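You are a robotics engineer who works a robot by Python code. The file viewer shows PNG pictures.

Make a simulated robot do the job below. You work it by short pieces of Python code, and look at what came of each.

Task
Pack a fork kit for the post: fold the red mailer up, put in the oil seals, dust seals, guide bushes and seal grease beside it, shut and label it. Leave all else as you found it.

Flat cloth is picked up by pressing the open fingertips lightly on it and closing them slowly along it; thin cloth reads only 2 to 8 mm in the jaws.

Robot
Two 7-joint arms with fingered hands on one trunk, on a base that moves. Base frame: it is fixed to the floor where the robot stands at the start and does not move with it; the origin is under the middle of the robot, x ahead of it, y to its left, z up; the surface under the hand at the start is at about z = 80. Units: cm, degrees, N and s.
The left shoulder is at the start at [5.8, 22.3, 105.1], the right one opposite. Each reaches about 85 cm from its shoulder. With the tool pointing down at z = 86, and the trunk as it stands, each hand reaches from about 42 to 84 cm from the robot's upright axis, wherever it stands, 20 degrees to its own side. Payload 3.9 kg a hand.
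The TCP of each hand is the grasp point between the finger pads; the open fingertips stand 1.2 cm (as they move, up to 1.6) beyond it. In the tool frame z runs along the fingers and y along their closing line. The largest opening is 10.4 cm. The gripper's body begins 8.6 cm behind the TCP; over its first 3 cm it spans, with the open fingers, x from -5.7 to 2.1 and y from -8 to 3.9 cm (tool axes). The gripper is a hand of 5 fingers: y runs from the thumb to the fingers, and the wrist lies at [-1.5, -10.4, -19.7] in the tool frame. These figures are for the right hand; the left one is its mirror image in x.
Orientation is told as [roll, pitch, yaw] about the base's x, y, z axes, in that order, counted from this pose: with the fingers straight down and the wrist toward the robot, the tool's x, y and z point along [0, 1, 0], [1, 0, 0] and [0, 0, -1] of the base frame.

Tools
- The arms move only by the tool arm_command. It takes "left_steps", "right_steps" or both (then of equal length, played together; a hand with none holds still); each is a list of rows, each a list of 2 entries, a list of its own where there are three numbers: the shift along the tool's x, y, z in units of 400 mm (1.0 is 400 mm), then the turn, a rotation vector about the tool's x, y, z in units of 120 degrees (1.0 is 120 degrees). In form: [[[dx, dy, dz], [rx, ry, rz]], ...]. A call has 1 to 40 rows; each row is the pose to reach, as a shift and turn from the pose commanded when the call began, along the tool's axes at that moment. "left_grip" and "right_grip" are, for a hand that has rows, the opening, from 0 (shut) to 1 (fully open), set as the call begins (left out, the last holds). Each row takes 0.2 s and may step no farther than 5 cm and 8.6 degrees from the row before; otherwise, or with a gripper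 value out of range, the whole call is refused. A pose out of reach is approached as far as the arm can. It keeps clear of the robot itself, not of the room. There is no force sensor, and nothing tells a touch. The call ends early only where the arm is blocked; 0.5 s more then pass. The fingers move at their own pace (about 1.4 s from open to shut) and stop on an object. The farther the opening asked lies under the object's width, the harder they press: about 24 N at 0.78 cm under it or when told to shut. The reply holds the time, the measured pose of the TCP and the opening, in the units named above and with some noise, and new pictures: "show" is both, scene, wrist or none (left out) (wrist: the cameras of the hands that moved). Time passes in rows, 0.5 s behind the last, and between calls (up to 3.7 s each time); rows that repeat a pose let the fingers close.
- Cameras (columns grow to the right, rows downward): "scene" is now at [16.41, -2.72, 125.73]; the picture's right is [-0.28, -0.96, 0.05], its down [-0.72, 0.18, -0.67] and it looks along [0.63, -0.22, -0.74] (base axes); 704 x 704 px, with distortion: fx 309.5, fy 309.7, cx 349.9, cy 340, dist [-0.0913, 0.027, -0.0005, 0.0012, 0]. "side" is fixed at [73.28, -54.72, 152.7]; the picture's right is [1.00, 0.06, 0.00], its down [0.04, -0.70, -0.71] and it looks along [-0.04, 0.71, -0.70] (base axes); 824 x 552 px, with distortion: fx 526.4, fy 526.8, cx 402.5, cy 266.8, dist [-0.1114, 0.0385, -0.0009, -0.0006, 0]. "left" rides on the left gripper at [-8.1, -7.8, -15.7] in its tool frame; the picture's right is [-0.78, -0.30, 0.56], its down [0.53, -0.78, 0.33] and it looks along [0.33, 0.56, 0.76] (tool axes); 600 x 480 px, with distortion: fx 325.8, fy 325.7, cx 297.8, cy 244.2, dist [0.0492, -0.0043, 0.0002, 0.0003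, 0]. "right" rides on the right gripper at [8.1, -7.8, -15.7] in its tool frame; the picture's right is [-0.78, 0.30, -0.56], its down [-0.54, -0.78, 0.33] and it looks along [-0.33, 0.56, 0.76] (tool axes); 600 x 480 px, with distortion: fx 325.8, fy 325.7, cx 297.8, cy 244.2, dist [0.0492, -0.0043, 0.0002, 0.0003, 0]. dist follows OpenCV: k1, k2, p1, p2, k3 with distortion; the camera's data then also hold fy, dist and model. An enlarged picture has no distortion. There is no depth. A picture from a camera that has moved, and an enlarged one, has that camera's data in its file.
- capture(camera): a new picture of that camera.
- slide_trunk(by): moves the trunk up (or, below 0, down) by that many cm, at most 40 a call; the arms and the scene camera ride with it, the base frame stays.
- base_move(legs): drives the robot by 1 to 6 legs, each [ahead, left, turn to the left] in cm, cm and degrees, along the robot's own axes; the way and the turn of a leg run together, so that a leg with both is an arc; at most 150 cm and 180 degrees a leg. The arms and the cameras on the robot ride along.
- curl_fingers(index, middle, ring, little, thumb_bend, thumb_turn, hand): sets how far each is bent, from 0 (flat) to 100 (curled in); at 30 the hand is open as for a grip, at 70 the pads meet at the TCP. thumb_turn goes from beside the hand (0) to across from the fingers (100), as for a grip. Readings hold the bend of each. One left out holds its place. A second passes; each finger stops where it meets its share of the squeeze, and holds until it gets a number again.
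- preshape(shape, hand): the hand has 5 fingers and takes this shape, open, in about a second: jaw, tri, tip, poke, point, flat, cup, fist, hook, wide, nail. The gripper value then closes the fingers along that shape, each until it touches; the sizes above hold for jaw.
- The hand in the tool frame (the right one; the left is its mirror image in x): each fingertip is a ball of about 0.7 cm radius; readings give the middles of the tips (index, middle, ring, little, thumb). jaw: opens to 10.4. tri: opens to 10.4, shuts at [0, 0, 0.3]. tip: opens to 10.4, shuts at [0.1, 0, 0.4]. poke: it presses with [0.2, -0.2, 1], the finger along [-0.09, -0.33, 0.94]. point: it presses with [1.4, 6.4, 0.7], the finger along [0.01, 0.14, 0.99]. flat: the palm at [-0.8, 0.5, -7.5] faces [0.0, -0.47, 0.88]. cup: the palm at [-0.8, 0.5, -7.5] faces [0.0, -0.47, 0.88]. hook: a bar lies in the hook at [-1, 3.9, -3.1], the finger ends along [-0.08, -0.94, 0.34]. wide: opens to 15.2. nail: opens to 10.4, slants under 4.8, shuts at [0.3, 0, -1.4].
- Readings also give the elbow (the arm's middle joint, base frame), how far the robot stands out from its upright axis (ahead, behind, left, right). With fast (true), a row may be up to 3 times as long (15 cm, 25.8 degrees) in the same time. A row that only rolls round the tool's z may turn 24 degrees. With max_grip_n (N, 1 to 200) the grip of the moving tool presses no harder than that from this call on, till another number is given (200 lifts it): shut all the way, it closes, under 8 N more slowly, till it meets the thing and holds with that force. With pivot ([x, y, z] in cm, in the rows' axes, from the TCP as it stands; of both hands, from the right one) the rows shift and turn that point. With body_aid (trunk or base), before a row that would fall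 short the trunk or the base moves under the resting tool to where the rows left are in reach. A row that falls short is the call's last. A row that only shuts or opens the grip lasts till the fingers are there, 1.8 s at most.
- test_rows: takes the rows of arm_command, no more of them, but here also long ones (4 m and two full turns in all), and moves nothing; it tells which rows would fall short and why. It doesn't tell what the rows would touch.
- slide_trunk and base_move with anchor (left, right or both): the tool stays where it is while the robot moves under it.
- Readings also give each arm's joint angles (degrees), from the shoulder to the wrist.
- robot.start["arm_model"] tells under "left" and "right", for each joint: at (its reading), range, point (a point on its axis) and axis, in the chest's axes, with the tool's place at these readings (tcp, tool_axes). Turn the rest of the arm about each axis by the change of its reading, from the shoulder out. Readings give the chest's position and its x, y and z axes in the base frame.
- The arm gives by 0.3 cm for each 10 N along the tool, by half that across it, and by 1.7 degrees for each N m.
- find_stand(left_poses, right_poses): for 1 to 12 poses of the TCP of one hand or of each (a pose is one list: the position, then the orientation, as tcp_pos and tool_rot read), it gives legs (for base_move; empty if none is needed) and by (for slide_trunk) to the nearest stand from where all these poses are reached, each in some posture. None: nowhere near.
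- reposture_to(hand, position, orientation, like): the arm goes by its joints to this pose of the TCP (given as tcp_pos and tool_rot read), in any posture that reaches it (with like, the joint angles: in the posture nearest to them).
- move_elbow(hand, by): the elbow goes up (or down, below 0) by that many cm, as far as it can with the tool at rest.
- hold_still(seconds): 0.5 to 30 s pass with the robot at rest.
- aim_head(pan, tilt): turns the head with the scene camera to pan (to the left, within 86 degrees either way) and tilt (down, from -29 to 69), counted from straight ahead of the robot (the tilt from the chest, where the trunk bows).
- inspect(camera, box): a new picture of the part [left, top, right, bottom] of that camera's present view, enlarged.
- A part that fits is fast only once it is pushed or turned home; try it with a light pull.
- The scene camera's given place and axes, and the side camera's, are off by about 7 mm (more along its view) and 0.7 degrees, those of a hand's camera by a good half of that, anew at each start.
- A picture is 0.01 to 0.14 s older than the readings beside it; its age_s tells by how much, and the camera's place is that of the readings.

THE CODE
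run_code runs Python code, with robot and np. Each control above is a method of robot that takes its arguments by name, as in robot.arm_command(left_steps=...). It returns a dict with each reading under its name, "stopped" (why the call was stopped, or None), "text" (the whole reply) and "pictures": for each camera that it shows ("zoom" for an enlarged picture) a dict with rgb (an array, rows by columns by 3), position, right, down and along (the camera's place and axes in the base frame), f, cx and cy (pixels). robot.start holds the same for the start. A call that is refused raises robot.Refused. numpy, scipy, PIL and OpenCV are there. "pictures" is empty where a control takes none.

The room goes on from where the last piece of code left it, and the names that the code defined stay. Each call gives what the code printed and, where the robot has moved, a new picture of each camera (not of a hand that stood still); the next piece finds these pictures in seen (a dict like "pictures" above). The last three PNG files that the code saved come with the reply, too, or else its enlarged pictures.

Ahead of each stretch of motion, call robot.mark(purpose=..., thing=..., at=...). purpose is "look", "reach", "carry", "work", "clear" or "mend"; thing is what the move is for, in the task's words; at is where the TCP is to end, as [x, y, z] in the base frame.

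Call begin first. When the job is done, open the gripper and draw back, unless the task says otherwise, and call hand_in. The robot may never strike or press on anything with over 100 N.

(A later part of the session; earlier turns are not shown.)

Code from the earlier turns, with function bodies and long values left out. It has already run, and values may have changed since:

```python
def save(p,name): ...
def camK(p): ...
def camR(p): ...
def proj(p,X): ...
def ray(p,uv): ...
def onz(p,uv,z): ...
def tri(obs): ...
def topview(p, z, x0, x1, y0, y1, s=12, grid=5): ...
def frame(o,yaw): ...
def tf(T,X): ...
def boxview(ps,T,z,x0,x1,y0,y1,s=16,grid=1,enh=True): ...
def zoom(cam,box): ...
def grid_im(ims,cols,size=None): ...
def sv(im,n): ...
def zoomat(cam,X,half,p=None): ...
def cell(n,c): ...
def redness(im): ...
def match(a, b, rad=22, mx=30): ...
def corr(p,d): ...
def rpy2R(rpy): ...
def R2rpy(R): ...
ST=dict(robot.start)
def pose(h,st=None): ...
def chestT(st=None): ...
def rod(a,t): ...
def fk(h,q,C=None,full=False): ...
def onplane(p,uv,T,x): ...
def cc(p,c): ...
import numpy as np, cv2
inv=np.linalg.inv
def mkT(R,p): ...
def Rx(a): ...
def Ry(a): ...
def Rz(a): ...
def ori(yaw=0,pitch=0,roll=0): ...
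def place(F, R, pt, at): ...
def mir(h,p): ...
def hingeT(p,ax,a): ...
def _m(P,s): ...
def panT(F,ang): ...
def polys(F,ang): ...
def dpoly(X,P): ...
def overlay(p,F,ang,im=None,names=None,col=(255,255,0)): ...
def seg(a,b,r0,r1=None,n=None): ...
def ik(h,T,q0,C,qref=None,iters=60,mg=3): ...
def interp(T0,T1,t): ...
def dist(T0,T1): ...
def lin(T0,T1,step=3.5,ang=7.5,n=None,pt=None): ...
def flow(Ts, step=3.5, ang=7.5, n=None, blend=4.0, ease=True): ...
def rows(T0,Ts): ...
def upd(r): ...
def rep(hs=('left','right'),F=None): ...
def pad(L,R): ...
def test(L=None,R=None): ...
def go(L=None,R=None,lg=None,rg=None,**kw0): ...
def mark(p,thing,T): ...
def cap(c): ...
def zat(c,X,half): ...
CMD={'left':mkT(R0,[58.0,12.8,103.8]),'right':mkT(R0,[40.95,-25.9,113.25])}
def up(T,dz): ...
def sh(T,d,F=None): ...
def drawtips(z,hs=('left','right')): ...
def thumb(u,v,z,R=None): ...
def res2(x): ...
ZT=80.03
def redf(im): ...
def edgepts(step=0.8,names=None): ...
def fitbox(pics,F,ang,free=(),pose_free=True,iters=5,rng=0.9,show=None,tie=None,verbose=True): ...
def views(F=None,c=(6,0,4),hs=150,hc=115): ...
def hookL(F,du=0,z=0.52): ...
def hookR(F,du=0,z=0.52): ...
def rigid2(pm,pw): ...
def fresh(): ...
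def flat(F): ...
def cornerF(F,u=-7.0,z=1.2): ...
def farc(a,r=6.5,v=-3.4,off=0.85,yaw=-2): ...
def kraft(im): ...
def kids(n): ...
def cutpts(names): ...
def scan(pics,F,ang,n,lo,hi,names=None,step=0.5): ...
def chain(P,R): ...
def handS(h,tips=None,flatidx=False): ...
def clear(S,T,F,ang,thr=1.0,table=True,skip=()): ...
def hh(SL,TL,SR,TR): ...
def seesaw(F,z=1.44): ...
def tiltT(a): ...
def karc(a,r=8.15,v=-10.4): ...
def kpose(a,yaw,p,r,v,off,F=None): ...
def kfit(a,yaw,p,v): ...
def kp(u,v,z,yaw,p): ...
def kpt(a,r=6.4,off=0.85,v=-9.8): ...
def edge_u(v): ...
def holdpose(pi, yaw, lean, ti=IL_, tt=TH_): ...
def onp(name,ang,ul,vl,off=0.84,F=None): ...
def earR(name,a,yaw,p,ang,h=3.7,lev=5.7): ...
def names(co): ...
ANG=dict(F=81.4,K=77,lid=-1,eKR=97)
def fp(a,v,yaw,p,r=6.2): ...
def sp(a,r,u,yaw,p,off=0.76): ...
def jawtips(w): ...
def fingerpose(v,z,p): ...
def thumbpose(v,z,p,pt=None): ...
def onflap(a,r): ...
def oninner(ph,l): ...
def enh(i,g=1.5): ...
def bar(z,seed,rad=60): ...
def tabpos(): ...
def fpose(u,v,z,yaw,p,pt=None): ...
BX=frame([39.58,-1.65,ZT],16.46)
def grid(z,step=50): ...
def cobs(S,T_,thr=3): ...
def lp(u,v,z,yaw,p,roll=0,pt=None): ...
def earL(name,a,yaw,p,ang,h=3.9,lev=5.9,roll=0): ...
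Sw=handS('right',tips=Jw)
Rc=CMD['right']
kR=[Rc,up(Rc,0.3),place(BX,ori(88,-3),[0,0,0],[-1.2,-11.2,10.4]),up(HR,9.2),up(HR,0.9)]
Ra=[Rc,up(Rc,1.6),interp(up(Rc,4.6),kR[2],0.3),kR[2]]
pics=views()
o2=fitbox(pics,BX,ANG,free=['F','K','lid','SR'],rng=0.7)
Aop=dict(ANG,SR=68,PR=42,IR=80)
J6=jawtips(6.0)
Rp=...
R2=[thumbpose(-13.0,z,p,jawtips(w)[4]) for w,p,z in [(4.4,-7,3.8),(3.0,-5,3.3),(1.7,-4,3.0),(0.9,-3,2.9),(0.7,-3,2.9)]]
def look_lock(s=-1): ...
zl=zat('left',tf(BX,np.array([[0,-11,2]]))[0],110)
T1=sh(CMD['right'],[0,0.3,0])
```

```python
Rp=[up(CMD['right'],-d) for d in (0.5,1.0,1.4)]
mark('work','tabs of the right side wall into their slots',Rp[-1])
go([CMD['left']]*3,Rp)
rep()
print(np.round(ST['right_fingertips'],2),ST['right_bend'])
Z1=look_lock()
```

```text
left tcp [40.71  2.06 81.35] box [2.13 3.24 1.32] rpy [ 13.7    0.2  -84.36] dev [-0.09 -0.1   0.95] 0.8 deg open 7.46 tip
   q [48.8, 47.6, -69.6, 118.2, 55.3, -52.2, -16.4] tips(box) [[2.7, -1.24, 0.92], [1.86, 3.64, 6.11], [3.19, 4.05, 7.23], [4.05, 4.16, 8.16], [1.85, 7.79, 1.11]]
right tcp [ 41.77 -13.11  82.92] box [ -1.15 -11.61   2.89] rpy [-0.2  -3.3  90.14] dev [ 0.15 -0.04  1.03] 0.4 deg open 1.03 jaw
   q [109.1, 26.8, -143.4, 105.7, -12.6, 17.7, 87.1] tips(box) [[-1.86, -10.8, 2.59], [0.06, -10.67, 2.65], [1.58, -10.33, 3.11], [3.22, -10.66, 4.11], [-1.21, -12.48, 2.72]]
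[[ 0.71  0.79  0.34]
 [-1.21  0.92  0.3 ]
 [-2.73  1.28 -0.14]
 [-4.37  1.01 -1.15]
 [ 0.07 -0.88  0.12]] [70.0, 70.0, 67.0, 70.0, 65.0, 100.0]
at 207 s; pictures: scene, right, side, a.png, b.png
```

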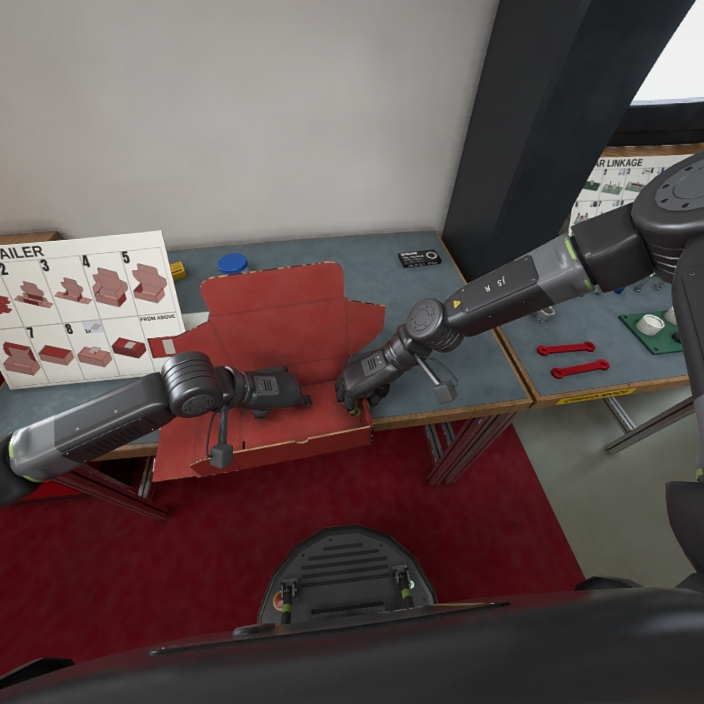

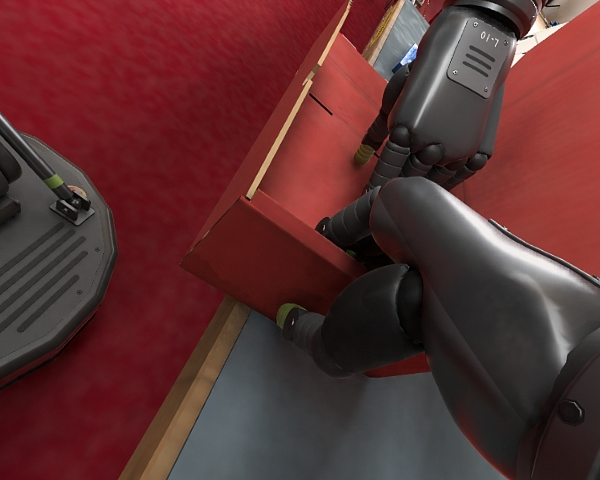

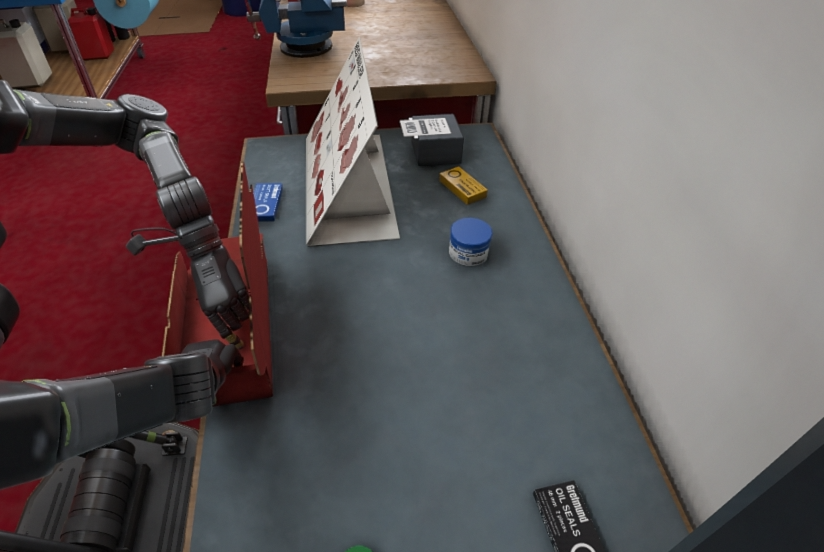

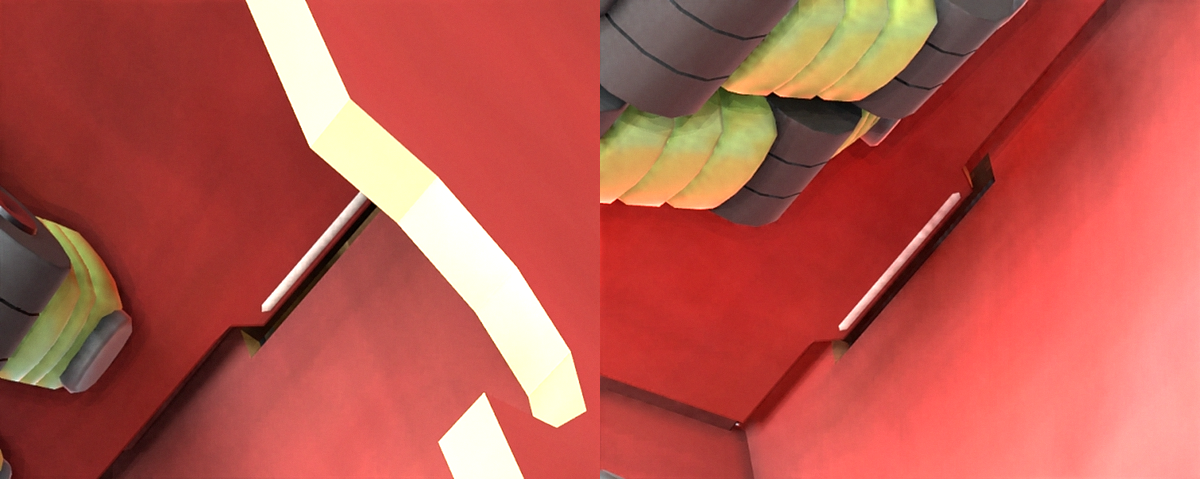

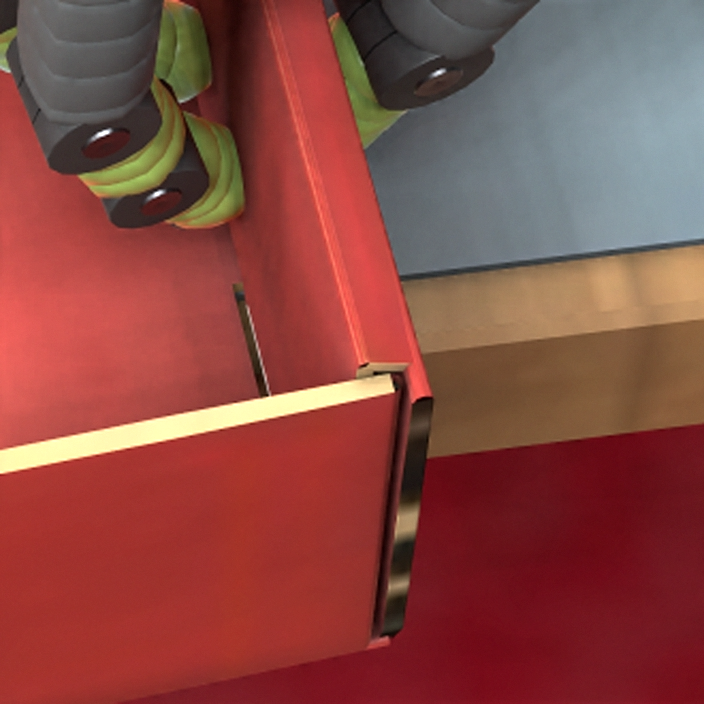

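```python
z1,z2,z3=Z1
# back slot, near rim corners and white mark in the left camera
for nm,uv in [('near rim back end',(245,358)),('near rim front end',(395,180)),('far corner front',(388,153)),('slot end far',(232,344))]:
    print(nm,np.round(tf(inv(BX),np.array(onz(z2,uv,ZT+0.22)).reshape(1,3))[0],2))
def onv(z,uv,v):
    d=z['along']+z['right']*(uv[0]-z['cx'])/z['f']+z['down']*(uv[1]-z['cy'])/z['f']; o=tf(inv(BX),z['position'][None])[0]; d=BX[:3,:3].T@d
    return o+d*(v-o[1])/d[1]
for v in (-11.3,-11.45,-11.6):
    print(v,'bar',np.round(onv(z2,(300,261),v),2),'tab corner',np.round(onv(z2,(241,339),v),2),'wall edge',np.round(onv(z2,(213,343),v),2),np.round(onv(z2,(140,422),v),2))
zt=zat('scene',tf(BX,np.array([[4,11.4,0.2]]))[0],14); zu=zat('left',tf(BX,np.array([[-4,11.4,0.2]]))[0],75)
sv(grid(dict(zt,rgb=enh(zt['rgb']))),'a'); sv(grid(dict(zu,rgb=enh(zu['rgb']))),'b'); sv(grid(dict(z2,rgb=enh(z2['rgb'],2.6))),'c')
```

```text
near rim back end [  5.6  -11.01   0.22]
near rim front end [  2.57 -11.07   0.22]
far corner front [  2.56 -11.51   0.22]
slot end far [  5.78 -11.4    0.22]
-11.3 bar [  4.23 -11.3    0.32] tab corner [  5.58 -11.3    0.24] wall edge [  5.8 -11.3   0.5] [  7.33 -11.3    0.56]
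-11.45 bar [  4.33 -11.45   0.22] tab corner [  5.7  -11.45   0.14] wall edge [  5.91 -11.45   0.4 ] [  7.45 -11.45   0.46]
-11.6 bar [  4.43 -11.6    0.12] tab corner [  5.81 -11.6    0.03] wall edge [  6.02 -11.6    0.3 ] [  7.58 -11.6    0.36]
at 207 s; pictures: a.png, b.png, c.png
```

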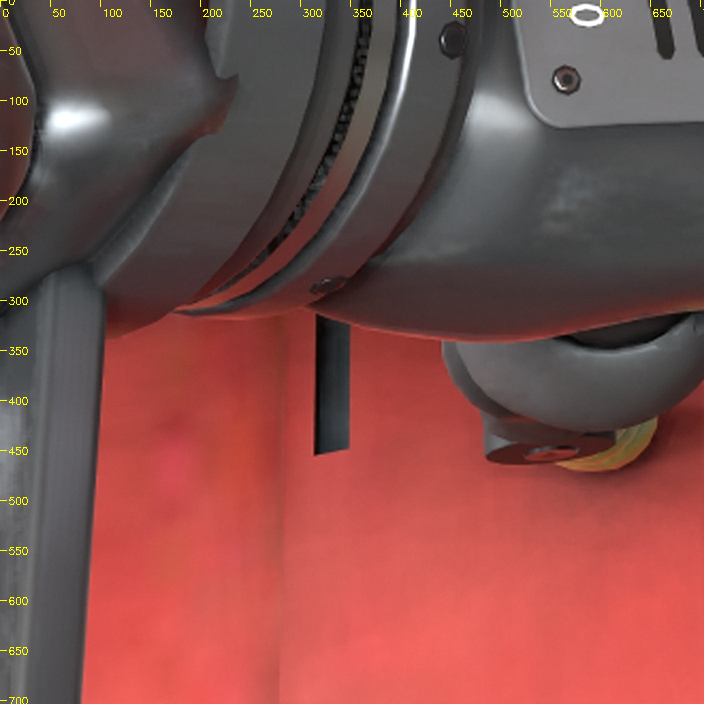

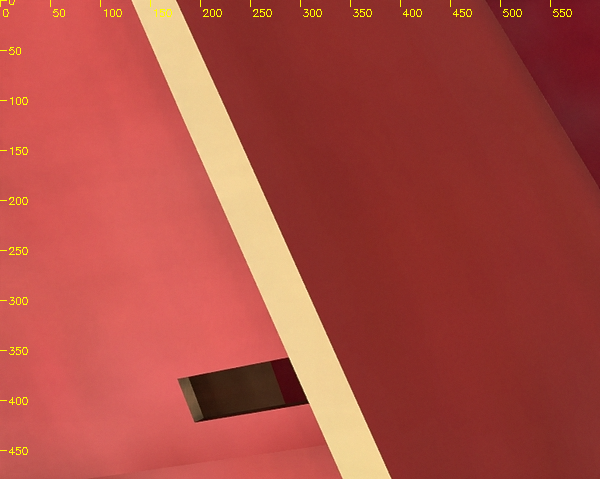

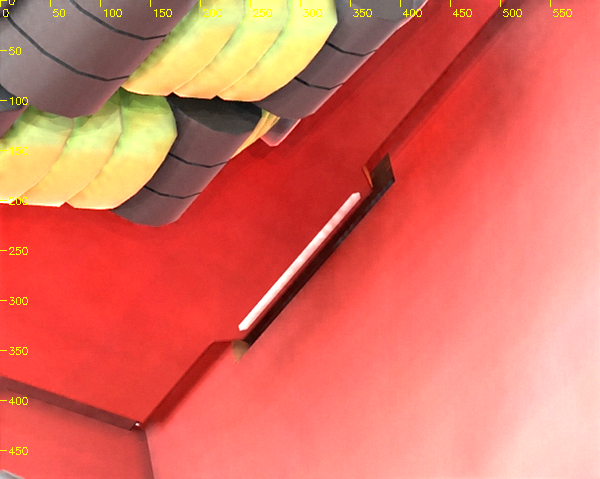

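```python
SLn=handS('left')
for k in ('f0','f1','f2','f3'): print(k,np.round(SLn[k],1).tolist())
def drawS(z,S,T_,keys):
    im=enh(z['rgb'],1.8)
    for k in keys:
        for s in S[k]:
            X=tf(T_,s[None,:3])[0]; uv=proj(z,X[None])[0]
            cv2.circle(im,tuple(int(a) for a in uv),int(s[3]*z['f']/((X-z['position'])@z['along'])),(0,255,255),1,cv2.LINE_AA)
    return im
TLm=pose('left'); Xc=tf(TLm,np.array([[1.5,1.5,-4.5]]))[0]
za=zat('scene',Xc,40); zb=zat('side',Xc,45); zc=zat('left',Xc,110)
sv(drawS(za,SLn,TLm,['f1']),'a'); sv(drawS(zb,SLn,TLm,['f1']),'b'); sv(drawS(zc,SLn,TLm,['f1']),'c')
```

```text
f0 [[-1.3, 3.3, -8.0, 1.1], [-1.2, 3.4, -7.4, 1.1], [-1.1, 3.5, -6.8, 1.1], [-1.0, 3.7, -6.1, 1.0], [-0.9, 3.8, -5.5, 1.0], [-0.8, 3.9, -4.9, 1.0], [-0.7, 4.0, -4.3, 1.0], [-0.6, 4.1, -3.7, 1.0], [-0.6, 4.1, -3.7, 1.0], [-0.5, 4.2, -3.1, 1.0], [-0.4, 4.3, -2.5, 0.9], [-0.3, 4.3, -2.0, 0.9], [-0.2, 4.4, -1.4, 0.9], [-0.2, 4.4, -1.4, 0.9], [-0.2, 4.4, -0.9, 0.8], [-0.1, 4.5, -0.5, 0.8], [-0.0, 4.5, -0.0, 0.8], [0.0, 4.5, 0.4, 0.7]]
f1 [[1.0, 3.5, -7.9, 1.1], [1.0, 3.4, -7.3, 1.1], [1.0, 3.4, -6.7, 1.1], [1.0, 3.3, -6.0, 1.1], [1.0, 3.2, -5.4, 1.0], [1.0, 3.2, -4.8, 1.0], [1.0, 3.1, -4.2, 1.0], [1.0, 3.0, -3.6, 1.0], [1.0, 3.0, -3.0, 1.0], [1.0, 3.0, -3.0, 1.0], [0.9, 2.4, -3.0, 1.0], [0.9, 1.9, -3.0, 0.9], [0.9, 1.3, -3.0, 0.9], [0.9, 0.8, -3.0, 0.9], [0.9, 0.3, -3.1, 0.9], [0.9, 0.3, -3.1, 0.9], [0.9, 0.1, -3.5, 0.8], [0.9, -0.1, -3.9, 0.8], [0.9, -0.3, -4.3, 0.8], [0.9, -0.4, -4.7, 0.7]]
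f2 [[3.0, 2.8, -7.7, 1.1], [3.0, 2.7, -7.1, 1.1], [2.9, 2.6, -6.4, 1.1], [2.9, 2.5, -5.8, 1.0], [2.9, 2.4, -5.2, 1.0], [2.8, 2.4, -4.5, 1.0], [2.8, 2.3, -3.9, 1.0], [2.8, 2.2, -3.3, 1.0], [2.8, 2.2, -3.3, 1.0], [2.7, 1.7, -3.3, 1.0], [2.7, 1.2, -3.4, 0.9], [2.7, 0.6, -3.5, 0.9], [2.6, 0.1, -3.6, 0.9], [2.6, -0.4, -3.7, 0.9], [2.6, -0.4, -3.7, 0.9], [2.6, -0.5, -4.1, 0.8], [2.6, -0.5, -4.6, 0.8], [2.5, -0.6, -5.0, 0.8], [2.5, -0.7, -5.5, 0.7]]
f3 [[4.8, 1.9, -7.9, 1.1], [4.7, 1.9, -7.3, 1.1], [4.6, 1.9, -6.7, 1.1], [4.5, 1.8, -6.0, 1.0], [4.4, 1.8, -5.4, 1.0], [4.3, 1.8, -4.8, 1.0], [4.2, 1.8, -4.2, 1.0], [4.2, 1.8, -4.2, 1.0], [4.1, 1.2, -4.2, 1.0], [4.0, 0.7, -4.3, 0.9], [3.9, 0.2, -4.4, 0.9], [3.8, -0.3, -4.4, 0.9], [3.8, -0.3, -4.4, 0.9], [3.7, -0.4, -4.9, 0.8], [3.7, -0.5, -5.3, 0.8], [3.6, -0.6, -5.7, 0.8], [3.6, -0.8, -6.2, 0.7]]
at 207 s; pictures: a.png, b.png, c.png
```

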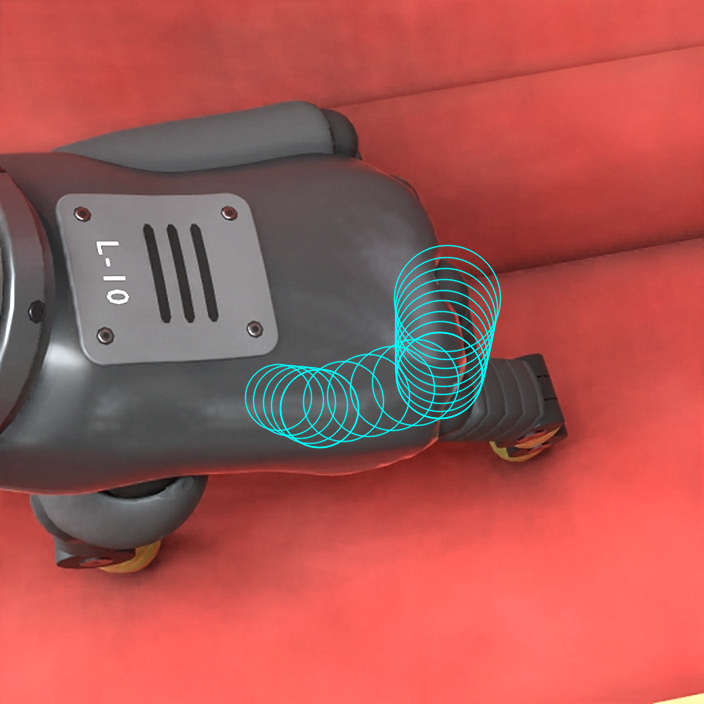

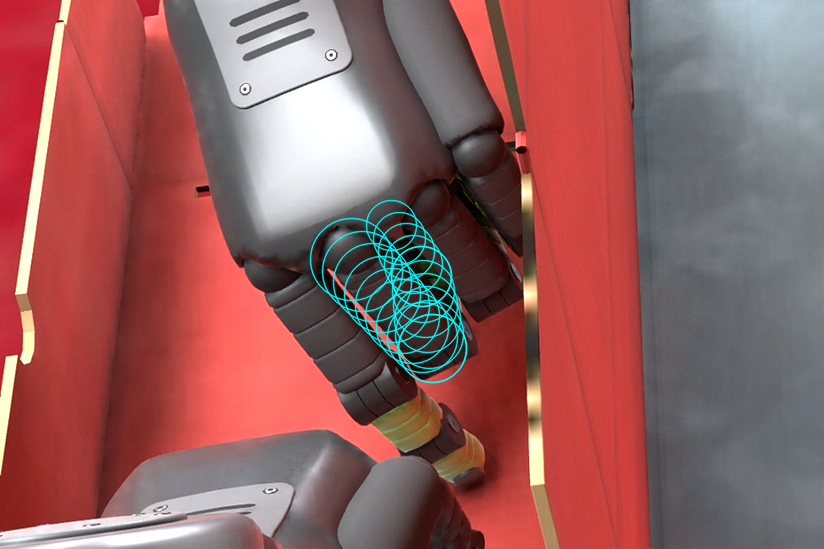

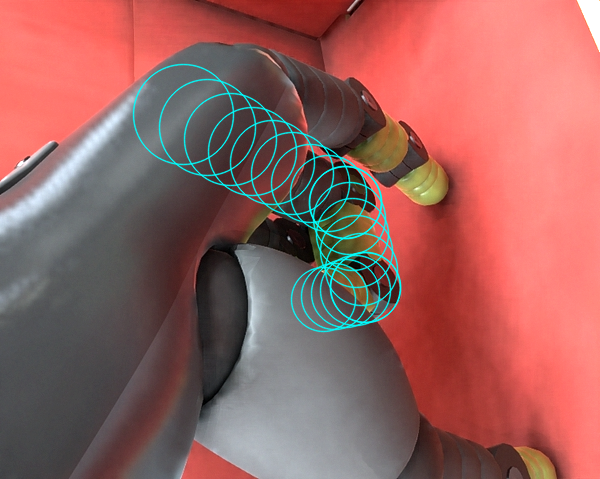

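```python
Rp=[up(CMD['right'],-d) for d in (0.45,0.85)]
go([CMD['left']]*2,Rp)
rep()
print(np.round(ST['right_fingertips'],2),ST['right_bend'])
Z2=look_lock()
def barz(z2):
    c,a,b=bar(dict(rgb=enh(z2['rgb'],2.0)),proj(z2,tf(BX,np.array([[4.1,-11.25,0.35]])))[0]); return np.round(onv(z2,c,-11.25),2)
print(barz(Z1[1]),barz(Z2[1]))
```

```text
left tcp [40.72  2.06 81.39] box [2.14 3.23 1.36] rpy [ 13.7   -0.2  -84.26] dev [-0.08 -0.1   0.99] 0.7 deg open 7.91 tip
   q [48.7, 47.7, -69.6, 118.2, 55.4, -52.0, -16.4] tips(box) [[2.72, -1.24, 0.99], [1.87, 3.67, 6.15], [3.2, 4.09, 7.26], [4.05, 4.2, 8.19], [1.86, 7.79, 1.12]]
right tcp [ 41.71 -13.07  82.02] box [ -1.19 -11.56   1.99] rpy [-0.2  -3.3  90.04] dev [0.11 0.01 0.98] 0.4 deg open 1.03 jaw
   q [107.8, 26.6, -143.2, 104.9, -12.8, 17.5, 86.6] tips(box) [[-1.9, -10.75, 1.69], [0.02, -10.62, 1.75], [1.54, -10.28, 2.21], [3.17, -10.61, 3.21], [-1.28, -12.52, 1.91]]
[[ 0.71  0.79  0.34]
 [-1.21  0.92  0.3 ]
 [-2.73  1.28 -0.14]
 [-4.37  1.01 -1.15]
 [ 0.09 -0.97  0.02]] [70.0, 70.0, 67.0, 70.0, 65.0, 100.0]
[  4.52 -11.25   0.38] [  4.83 -11.25   0.54]
at 208 s; pictures: scene, right, left, side, a.png, b.png
```

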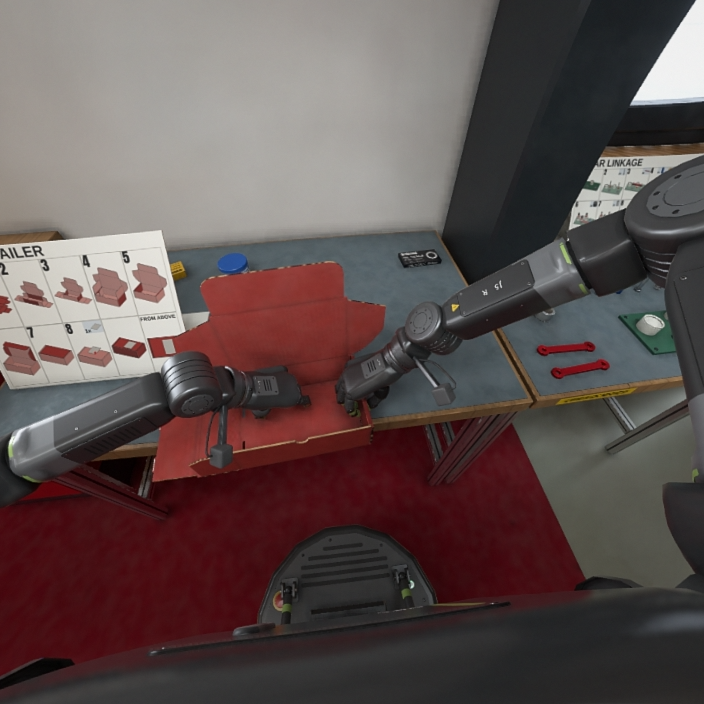

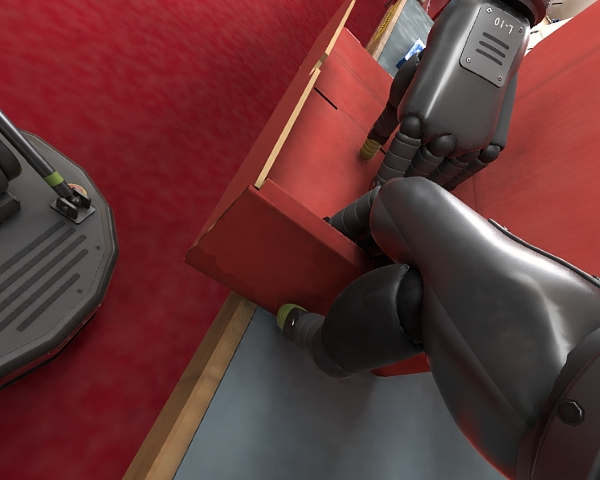

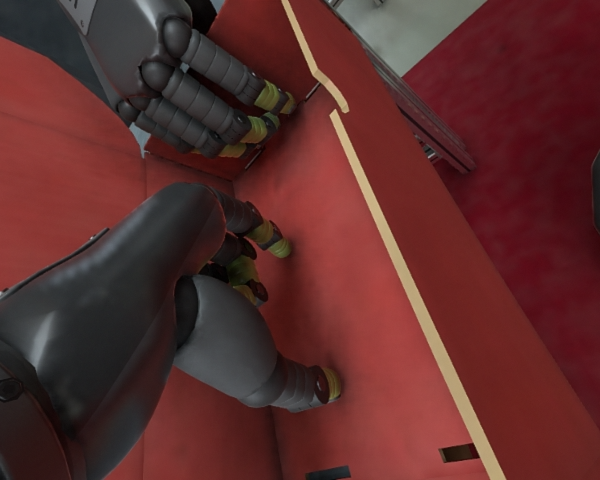

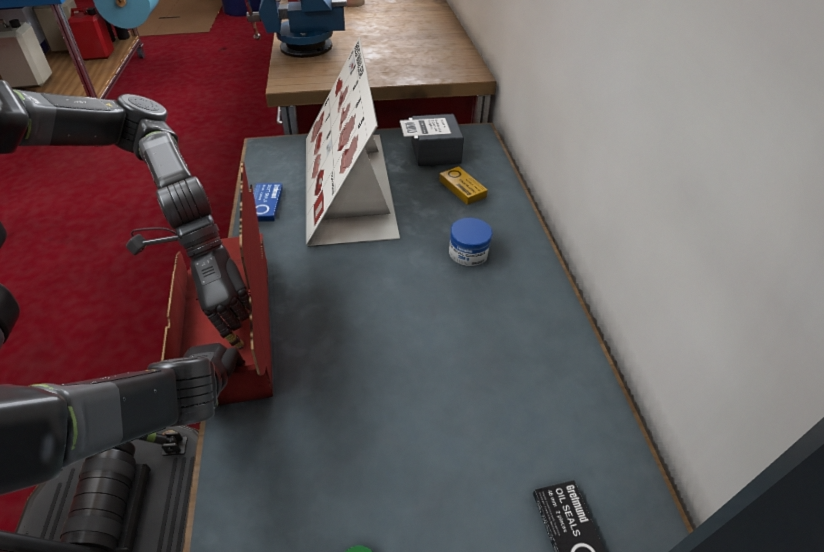

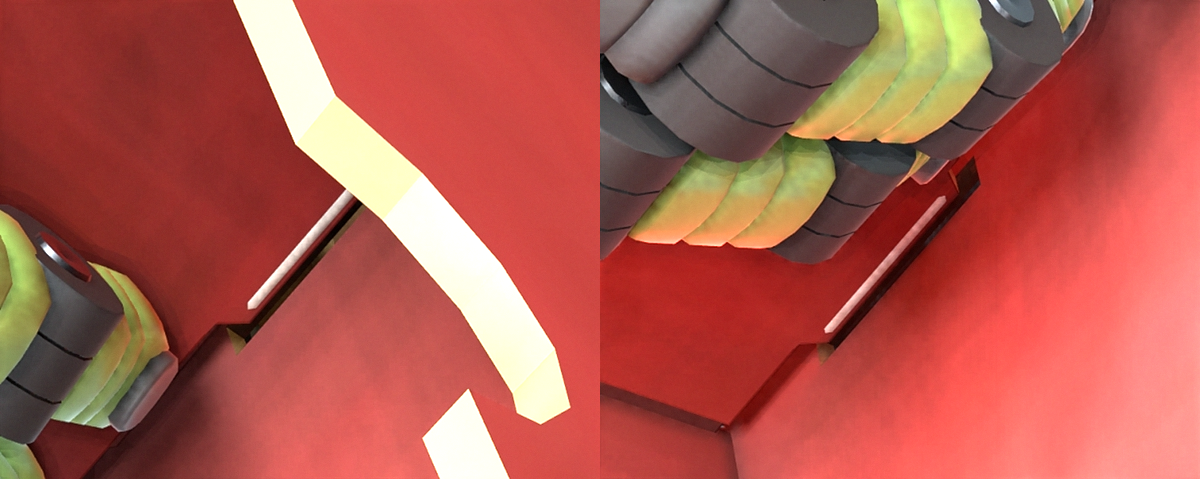

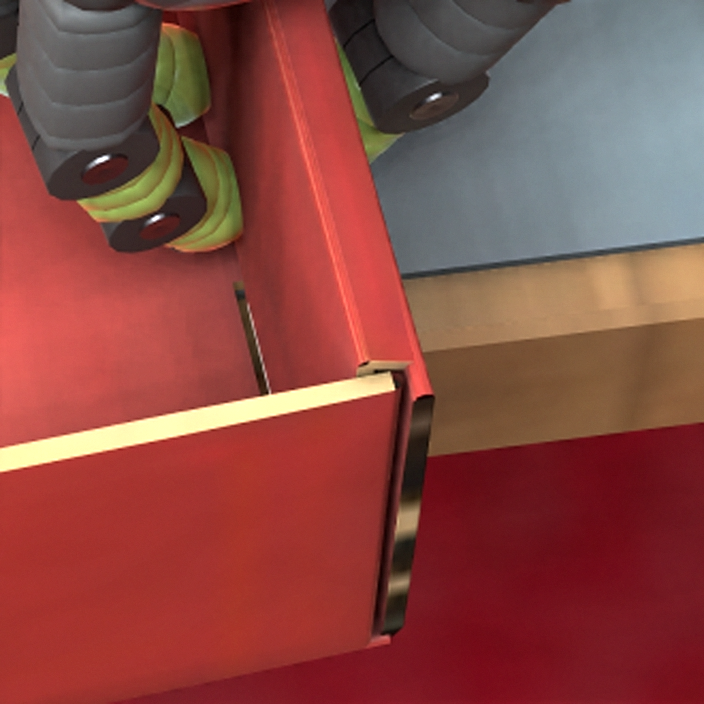

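```python
Rc=CMD['right']
Ra=[up(Rc,1.0),place(BX,ori(90,-5),[0,0,0],[-1.2,-11.7,4.2]),place(BX,ori(90,-10),[0,0,0],[-1.0,-11.9,7.4]),place(BX,ori(90,-15),[0,0,0],[-0.6,-12.1,10.0]),place(BX,ori(90,-17),[0,0,0],[-0.4,-12.3,10.8])]
mark('mend','right side wall: new grip that can press the tabs home',Ra[-1])
go([CMD['left']]*2,Ra[:1]*2,rg=3.2/10.4)
Z3=look_lock()
rep()
```

```text
left tcp [40.73  2.1  81.38] box [2.17 3.27 1.35] rpy [ 13.5   -0.2  -84.26] dev [-0.06 -0.07  0.98] 0.6 deg open 7.53 tip
   q [48.8, 47.8, -69.5, 118.6, 55.6, -52.2, -16.3] tips(box) [[2.58, -1.22, 1.02], [1.91, 3.7, 6.14], [3.24, 4.12, 7.25], [4.1, 4.24, 8.18], [1.76, 7.78, 1.04]]
right tcp [ 41.66 -12.83  82.14] box [ -1.17 -11.31   2.11] rpy [ 0.1  -3.   90.04] dev [0.13 0.26 0.1 ] 0.1 deg open 2.17 jaw
   q [108.3, 26.4, -143.5, 105.5, -12.6, 17.2, 86.9] tips(box) [[-1.96, -9.82, 1.92], [-0.0, -9.68, 1.87], [1.54, -9.36, 2.3], [3.03, -9.77, 3.39], [-1.23, -12.87, 1.94]]
at 209 s; pictures: scene, right, left, side, a.png, b.png
```

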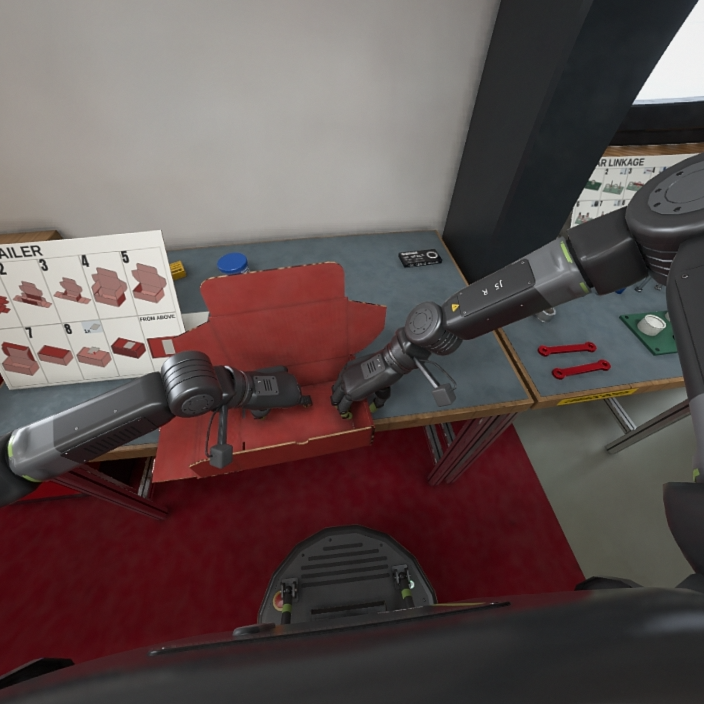

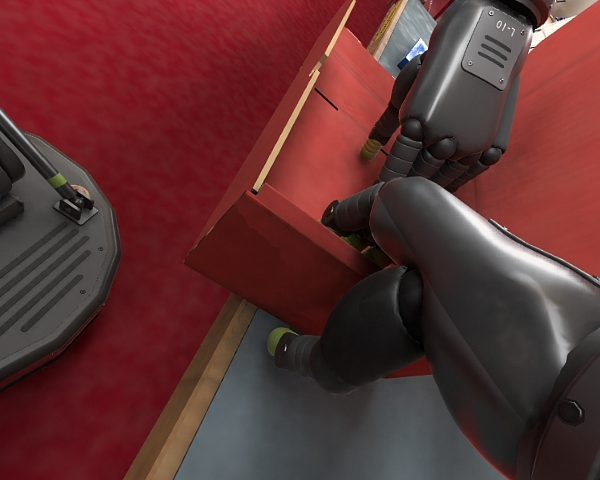

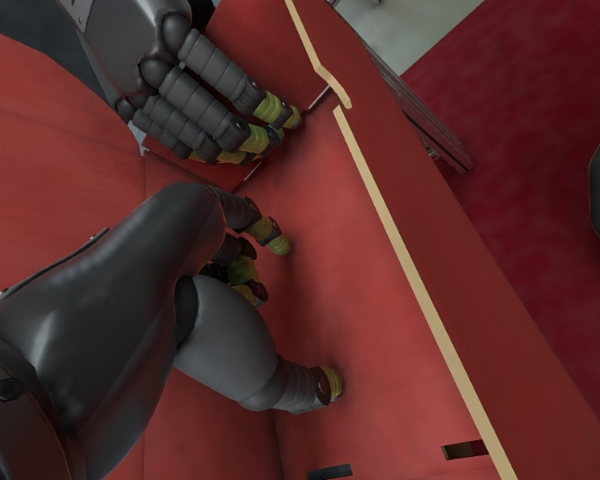

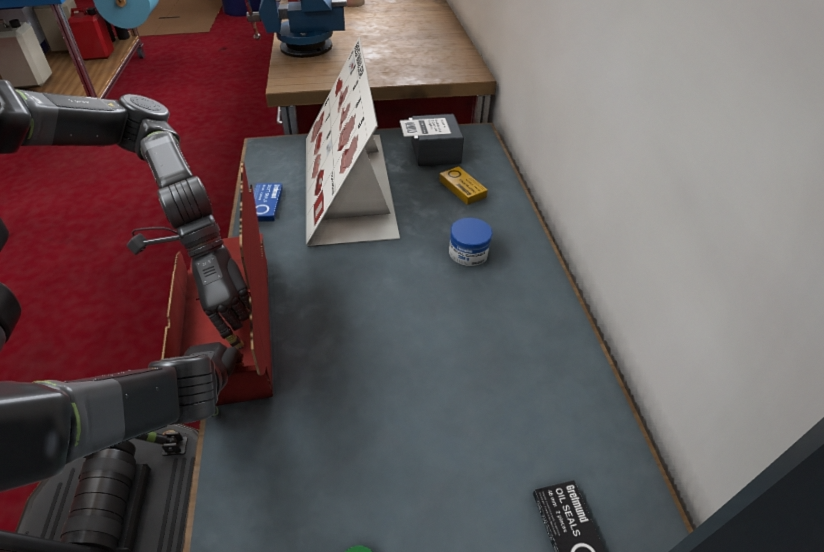

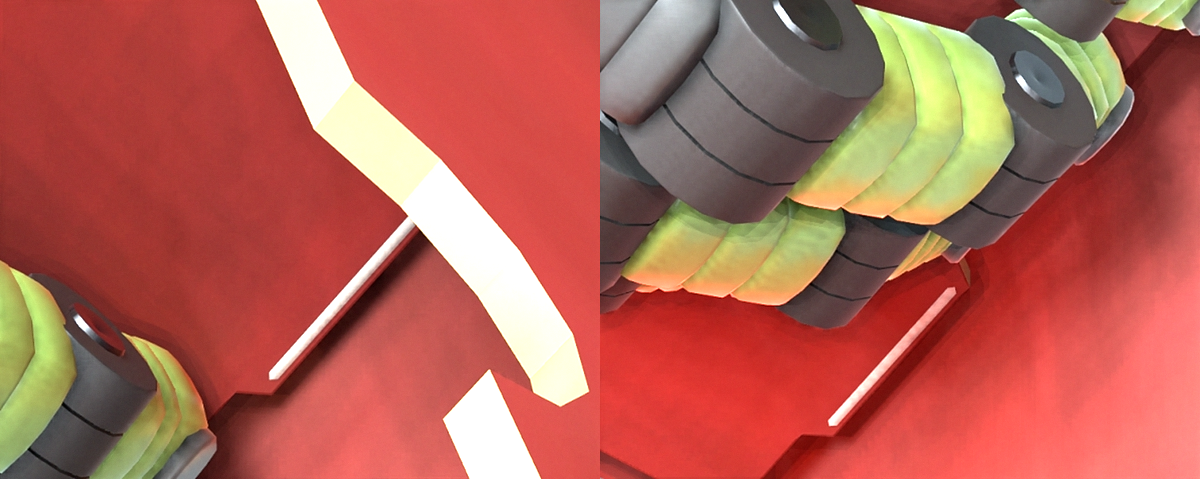

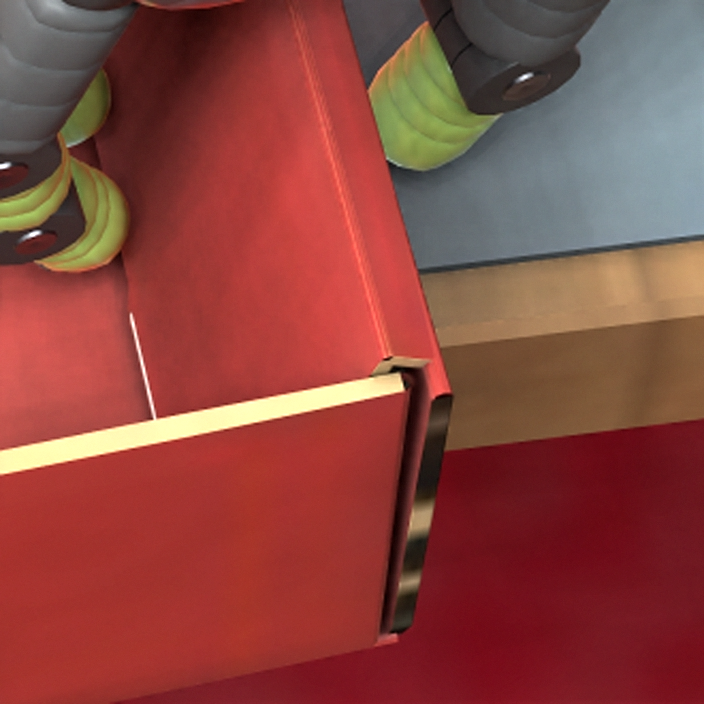

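```python
go([CMD['left']]*4,Ra[1:],rg=6.5/10.4)
r=upd(robot.preshape(shape='tip',hand='right'))
rep()
print(np.round(ST['right_fingertips'],2),ST['right_bend'])
pics=views()
o2=fitbox(pics,BX,dict(ANG,SR=68,PR=45,IR=80),free=['F','K','lid','SR','IR'],rng=0.9)
sv(overlay(pics[1],*o2),'a')
```

```text
left tcp [40.77  2.15 81.35] box [2.22 3.31 1.32] rpy [ 13.4   -0.4  -84.66] dev [-0.   -0.03  0.95] 0.8 deg open 7.49 tip
   q [48.7, 47.9, -69.6, 118.5, 55.7, -51.8, -16.7] tips(box) [[2.7, -1.14, 1.0], [1.97, 3.76, 6.11], [3.31, 4.17, 7.22], [4.17, 4.29, 8.14], [1.93, 7.97, 0.99]]
right tcp [ 42.74 -13.36  90.81] box [ -0.29 -12.13  10.78] rpy [ -0.1  -16.9   89.84] dev [ 0.11  0.17 -0.02] 0.2 deg open 10.38 tip
   q [110.6, 40.9, -134.4, 107.3, -8.9, 29.9, 81.9] tips(box) [[-0.27, -6.53, 12.23], [0.66, -13.73, 14.7], [2.18, -14.36, 15.61], [3.43, -14.62, 15.93], [-0.3, -17.73, 8.89]]
[[ 0.    5.77  0.24]
 [-0.96 -0.39 -4.21]
 [-2.48 -0.73 -5.27]
 [-3.73 -0.88 -5.64]
 [ 0.   -5.91  0.18]] [30.0, 90.0, 94.0, 92.0, 30.0, 98.0]
fit o [39.52 -1.4  80.03] rpy [ 0.   -0.   16.19] {'F': (88.0, 42), 'K': (89.4, 1), 'lid': (-2.4, 0), 'SR': (76.2, 6), 'IR': (80.0, 0)} med res 0.044 n 207
at 212 s; pictures: scene, right, left, side, a.png
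```

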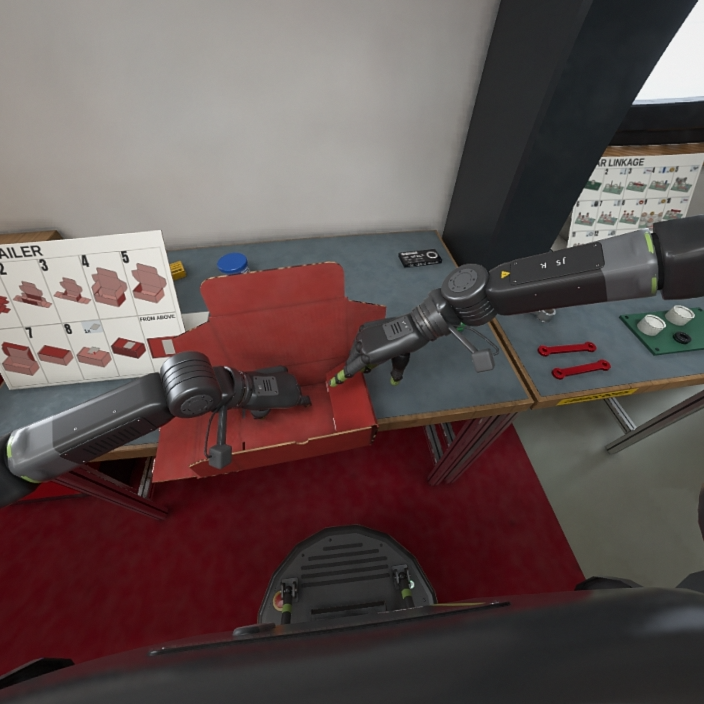

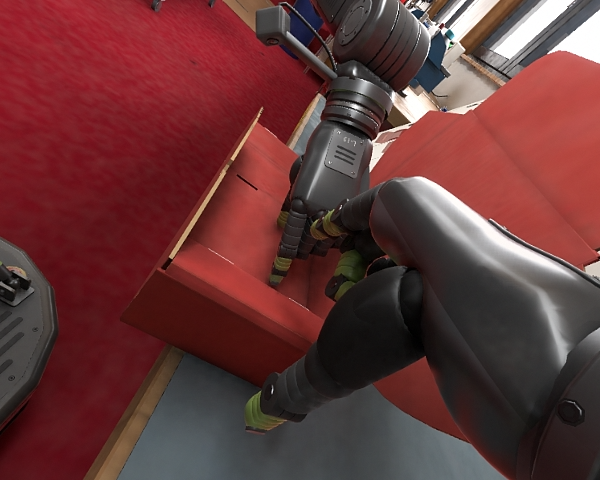

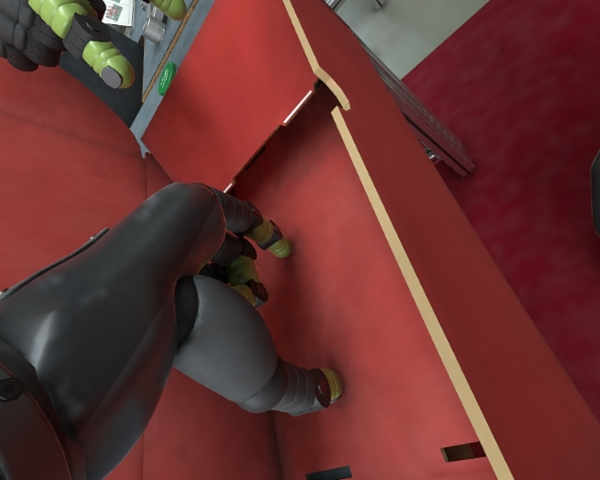

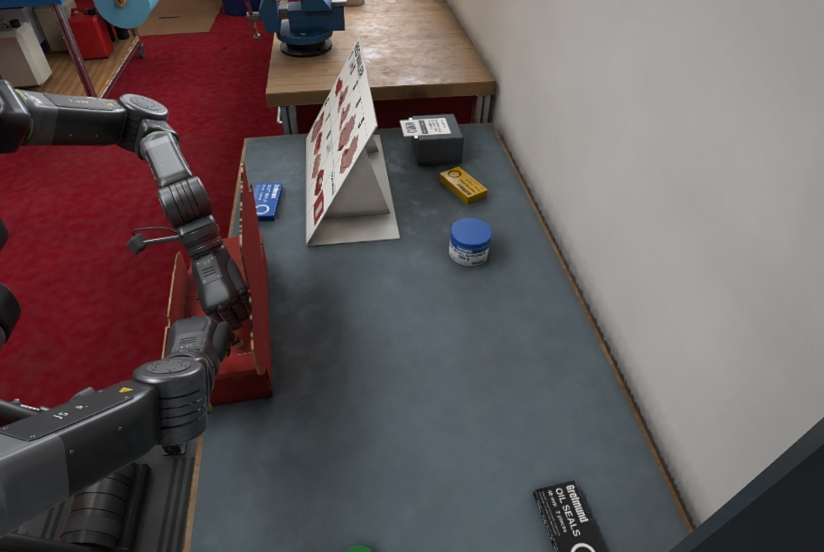

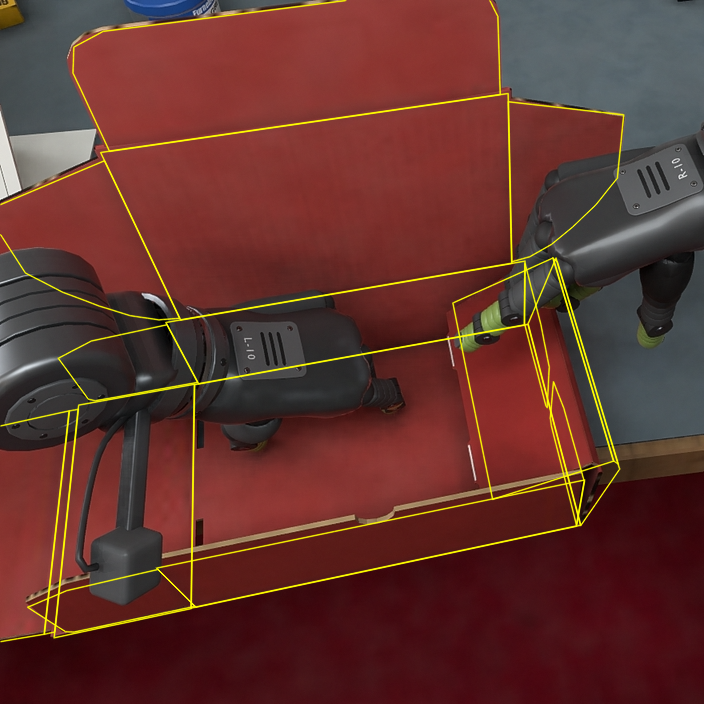

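```python
def tiptips(w,h='right'):
    t=np.array([[0,w/2+0.72,0.4],[-0.93,-0.44,-4.6],[-2.5,-0.72,-5.45],[-3.6,-0.78,-6.1],[0,-w/2-0.78,0.3]])
    if h=='left': t[:,0]*=-1
    return t
U0=0.0
T34=tiptips(3.4); S34=handS('right',tips=T34)
Rp=[thumbpose(v,z,p,T34[4]) for v,z,p in [(-14.9,9.8,-17),(-14.9,9.0,-16),(-14.6,7.3,-15),(-13.8,6.4,-13),(-13.0,6.4,-11)]]
for T_,sr in zip(Rp,(84,84,84,84,90)): print(np.round(tf(inv(BX)@T_,T34[[0,4]]),1).tolist(),clear(S34,T_,BX,dict(ANG,SR=sr,PR=46,IR=84),thr=0.7))
mark('work','right side wall of the mailer: pinch it shut',Rp[-1])
go([CMD['left']]*len(Rp),Rp,rg=3.4/10.4)
R2=[thumbpose(-12.9,6.4,-10,tiptips(w)[4]) for w in (2.8,2.3,1.8,1.3,0.9,0.6,0.6)]
go([CMD['left']]*len(R2),R2,rg=0)
rep()
print(np.round(ST['right_fingertips'],2),ST['right_bend'])
Z3=look_lock()
sv(enh(zat('left',tf(BX,np.array([[0,-11.5,8]]))[0],80)['rgb']),'c')
```

```text
[[0.0, -10.2, 11.1], [-0.0, -14.9, 9.8]] {}
[[0.0, -10.2, 10.3], [-0.0, -14.9, 9.0]] {}
[[0.0, -9.8, 8.5], [0.0, -14.6, 7.3]] {}
[[0.0, -9.0, 7.4], [0.0, -13.8, 6.4]] {'f0:IR': 0.3, 'thumb:SR': 0.1, 'thumb:PR': 0.3}
[[0.0, -8.2, 7.2], [-0.0, -13.0, 6.4]] {'f0:IR': 0.5, 'thumb:eFR': 0.4, 'thumb:eKR': 0.4, 'thumb:SR': -0.0, 'thumb:PR': 0.3}
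left tcp [40.72  2.11 81.43] box [2.16 3.28 1.4 ] rpy [ 13.6   -0.1  -84.46] dev [-0.06 -0.06  1.03] 0.7 deg open 7.47 tip
   q [48.9, 47.7, -69.6, 118.5, 55.5, -52.3, -16.4] tips(box) [[2.66, -1.16, 1.05], [1.89, 3.71, 6.19], [3.23, 4.12, 7.3], [4.09, 4.24, 8.23], [1.9, 7.83, 1.16]]
right tcp [ 42.97 -12.68  86.85] box [  0.13 -11.54   6.82] rpy [ 0.   -9.9  89.84] dev [ 0.13  0.35 -0.06] 0.2 deg open 1.09 tip
   q [110.1, 33.4, -138.5, 105.2, -10.6, 24.6, 84.5] tips(box) [[-0.17, -10.66, 6.71], [0.98, -12.73, 12.59], [2.7, -13.2, 13.15], [3.78, -13.33, 13.6], [0.14, -12.47, 6.52]]
[[ 0.3   0.85  0.26]
 [-0.86 -0.18 -5.89]
 [-2.58 -0.54 -6.52]
 [-3.66 -0.59 -6.99]
 [-0.02 -0.97  0.14]] [70.0, 100.0, 100.0, 100.0, 65.0, 100.0]
at 216 s; pictures: scene, right, side, a.png, b.png, c.png
```

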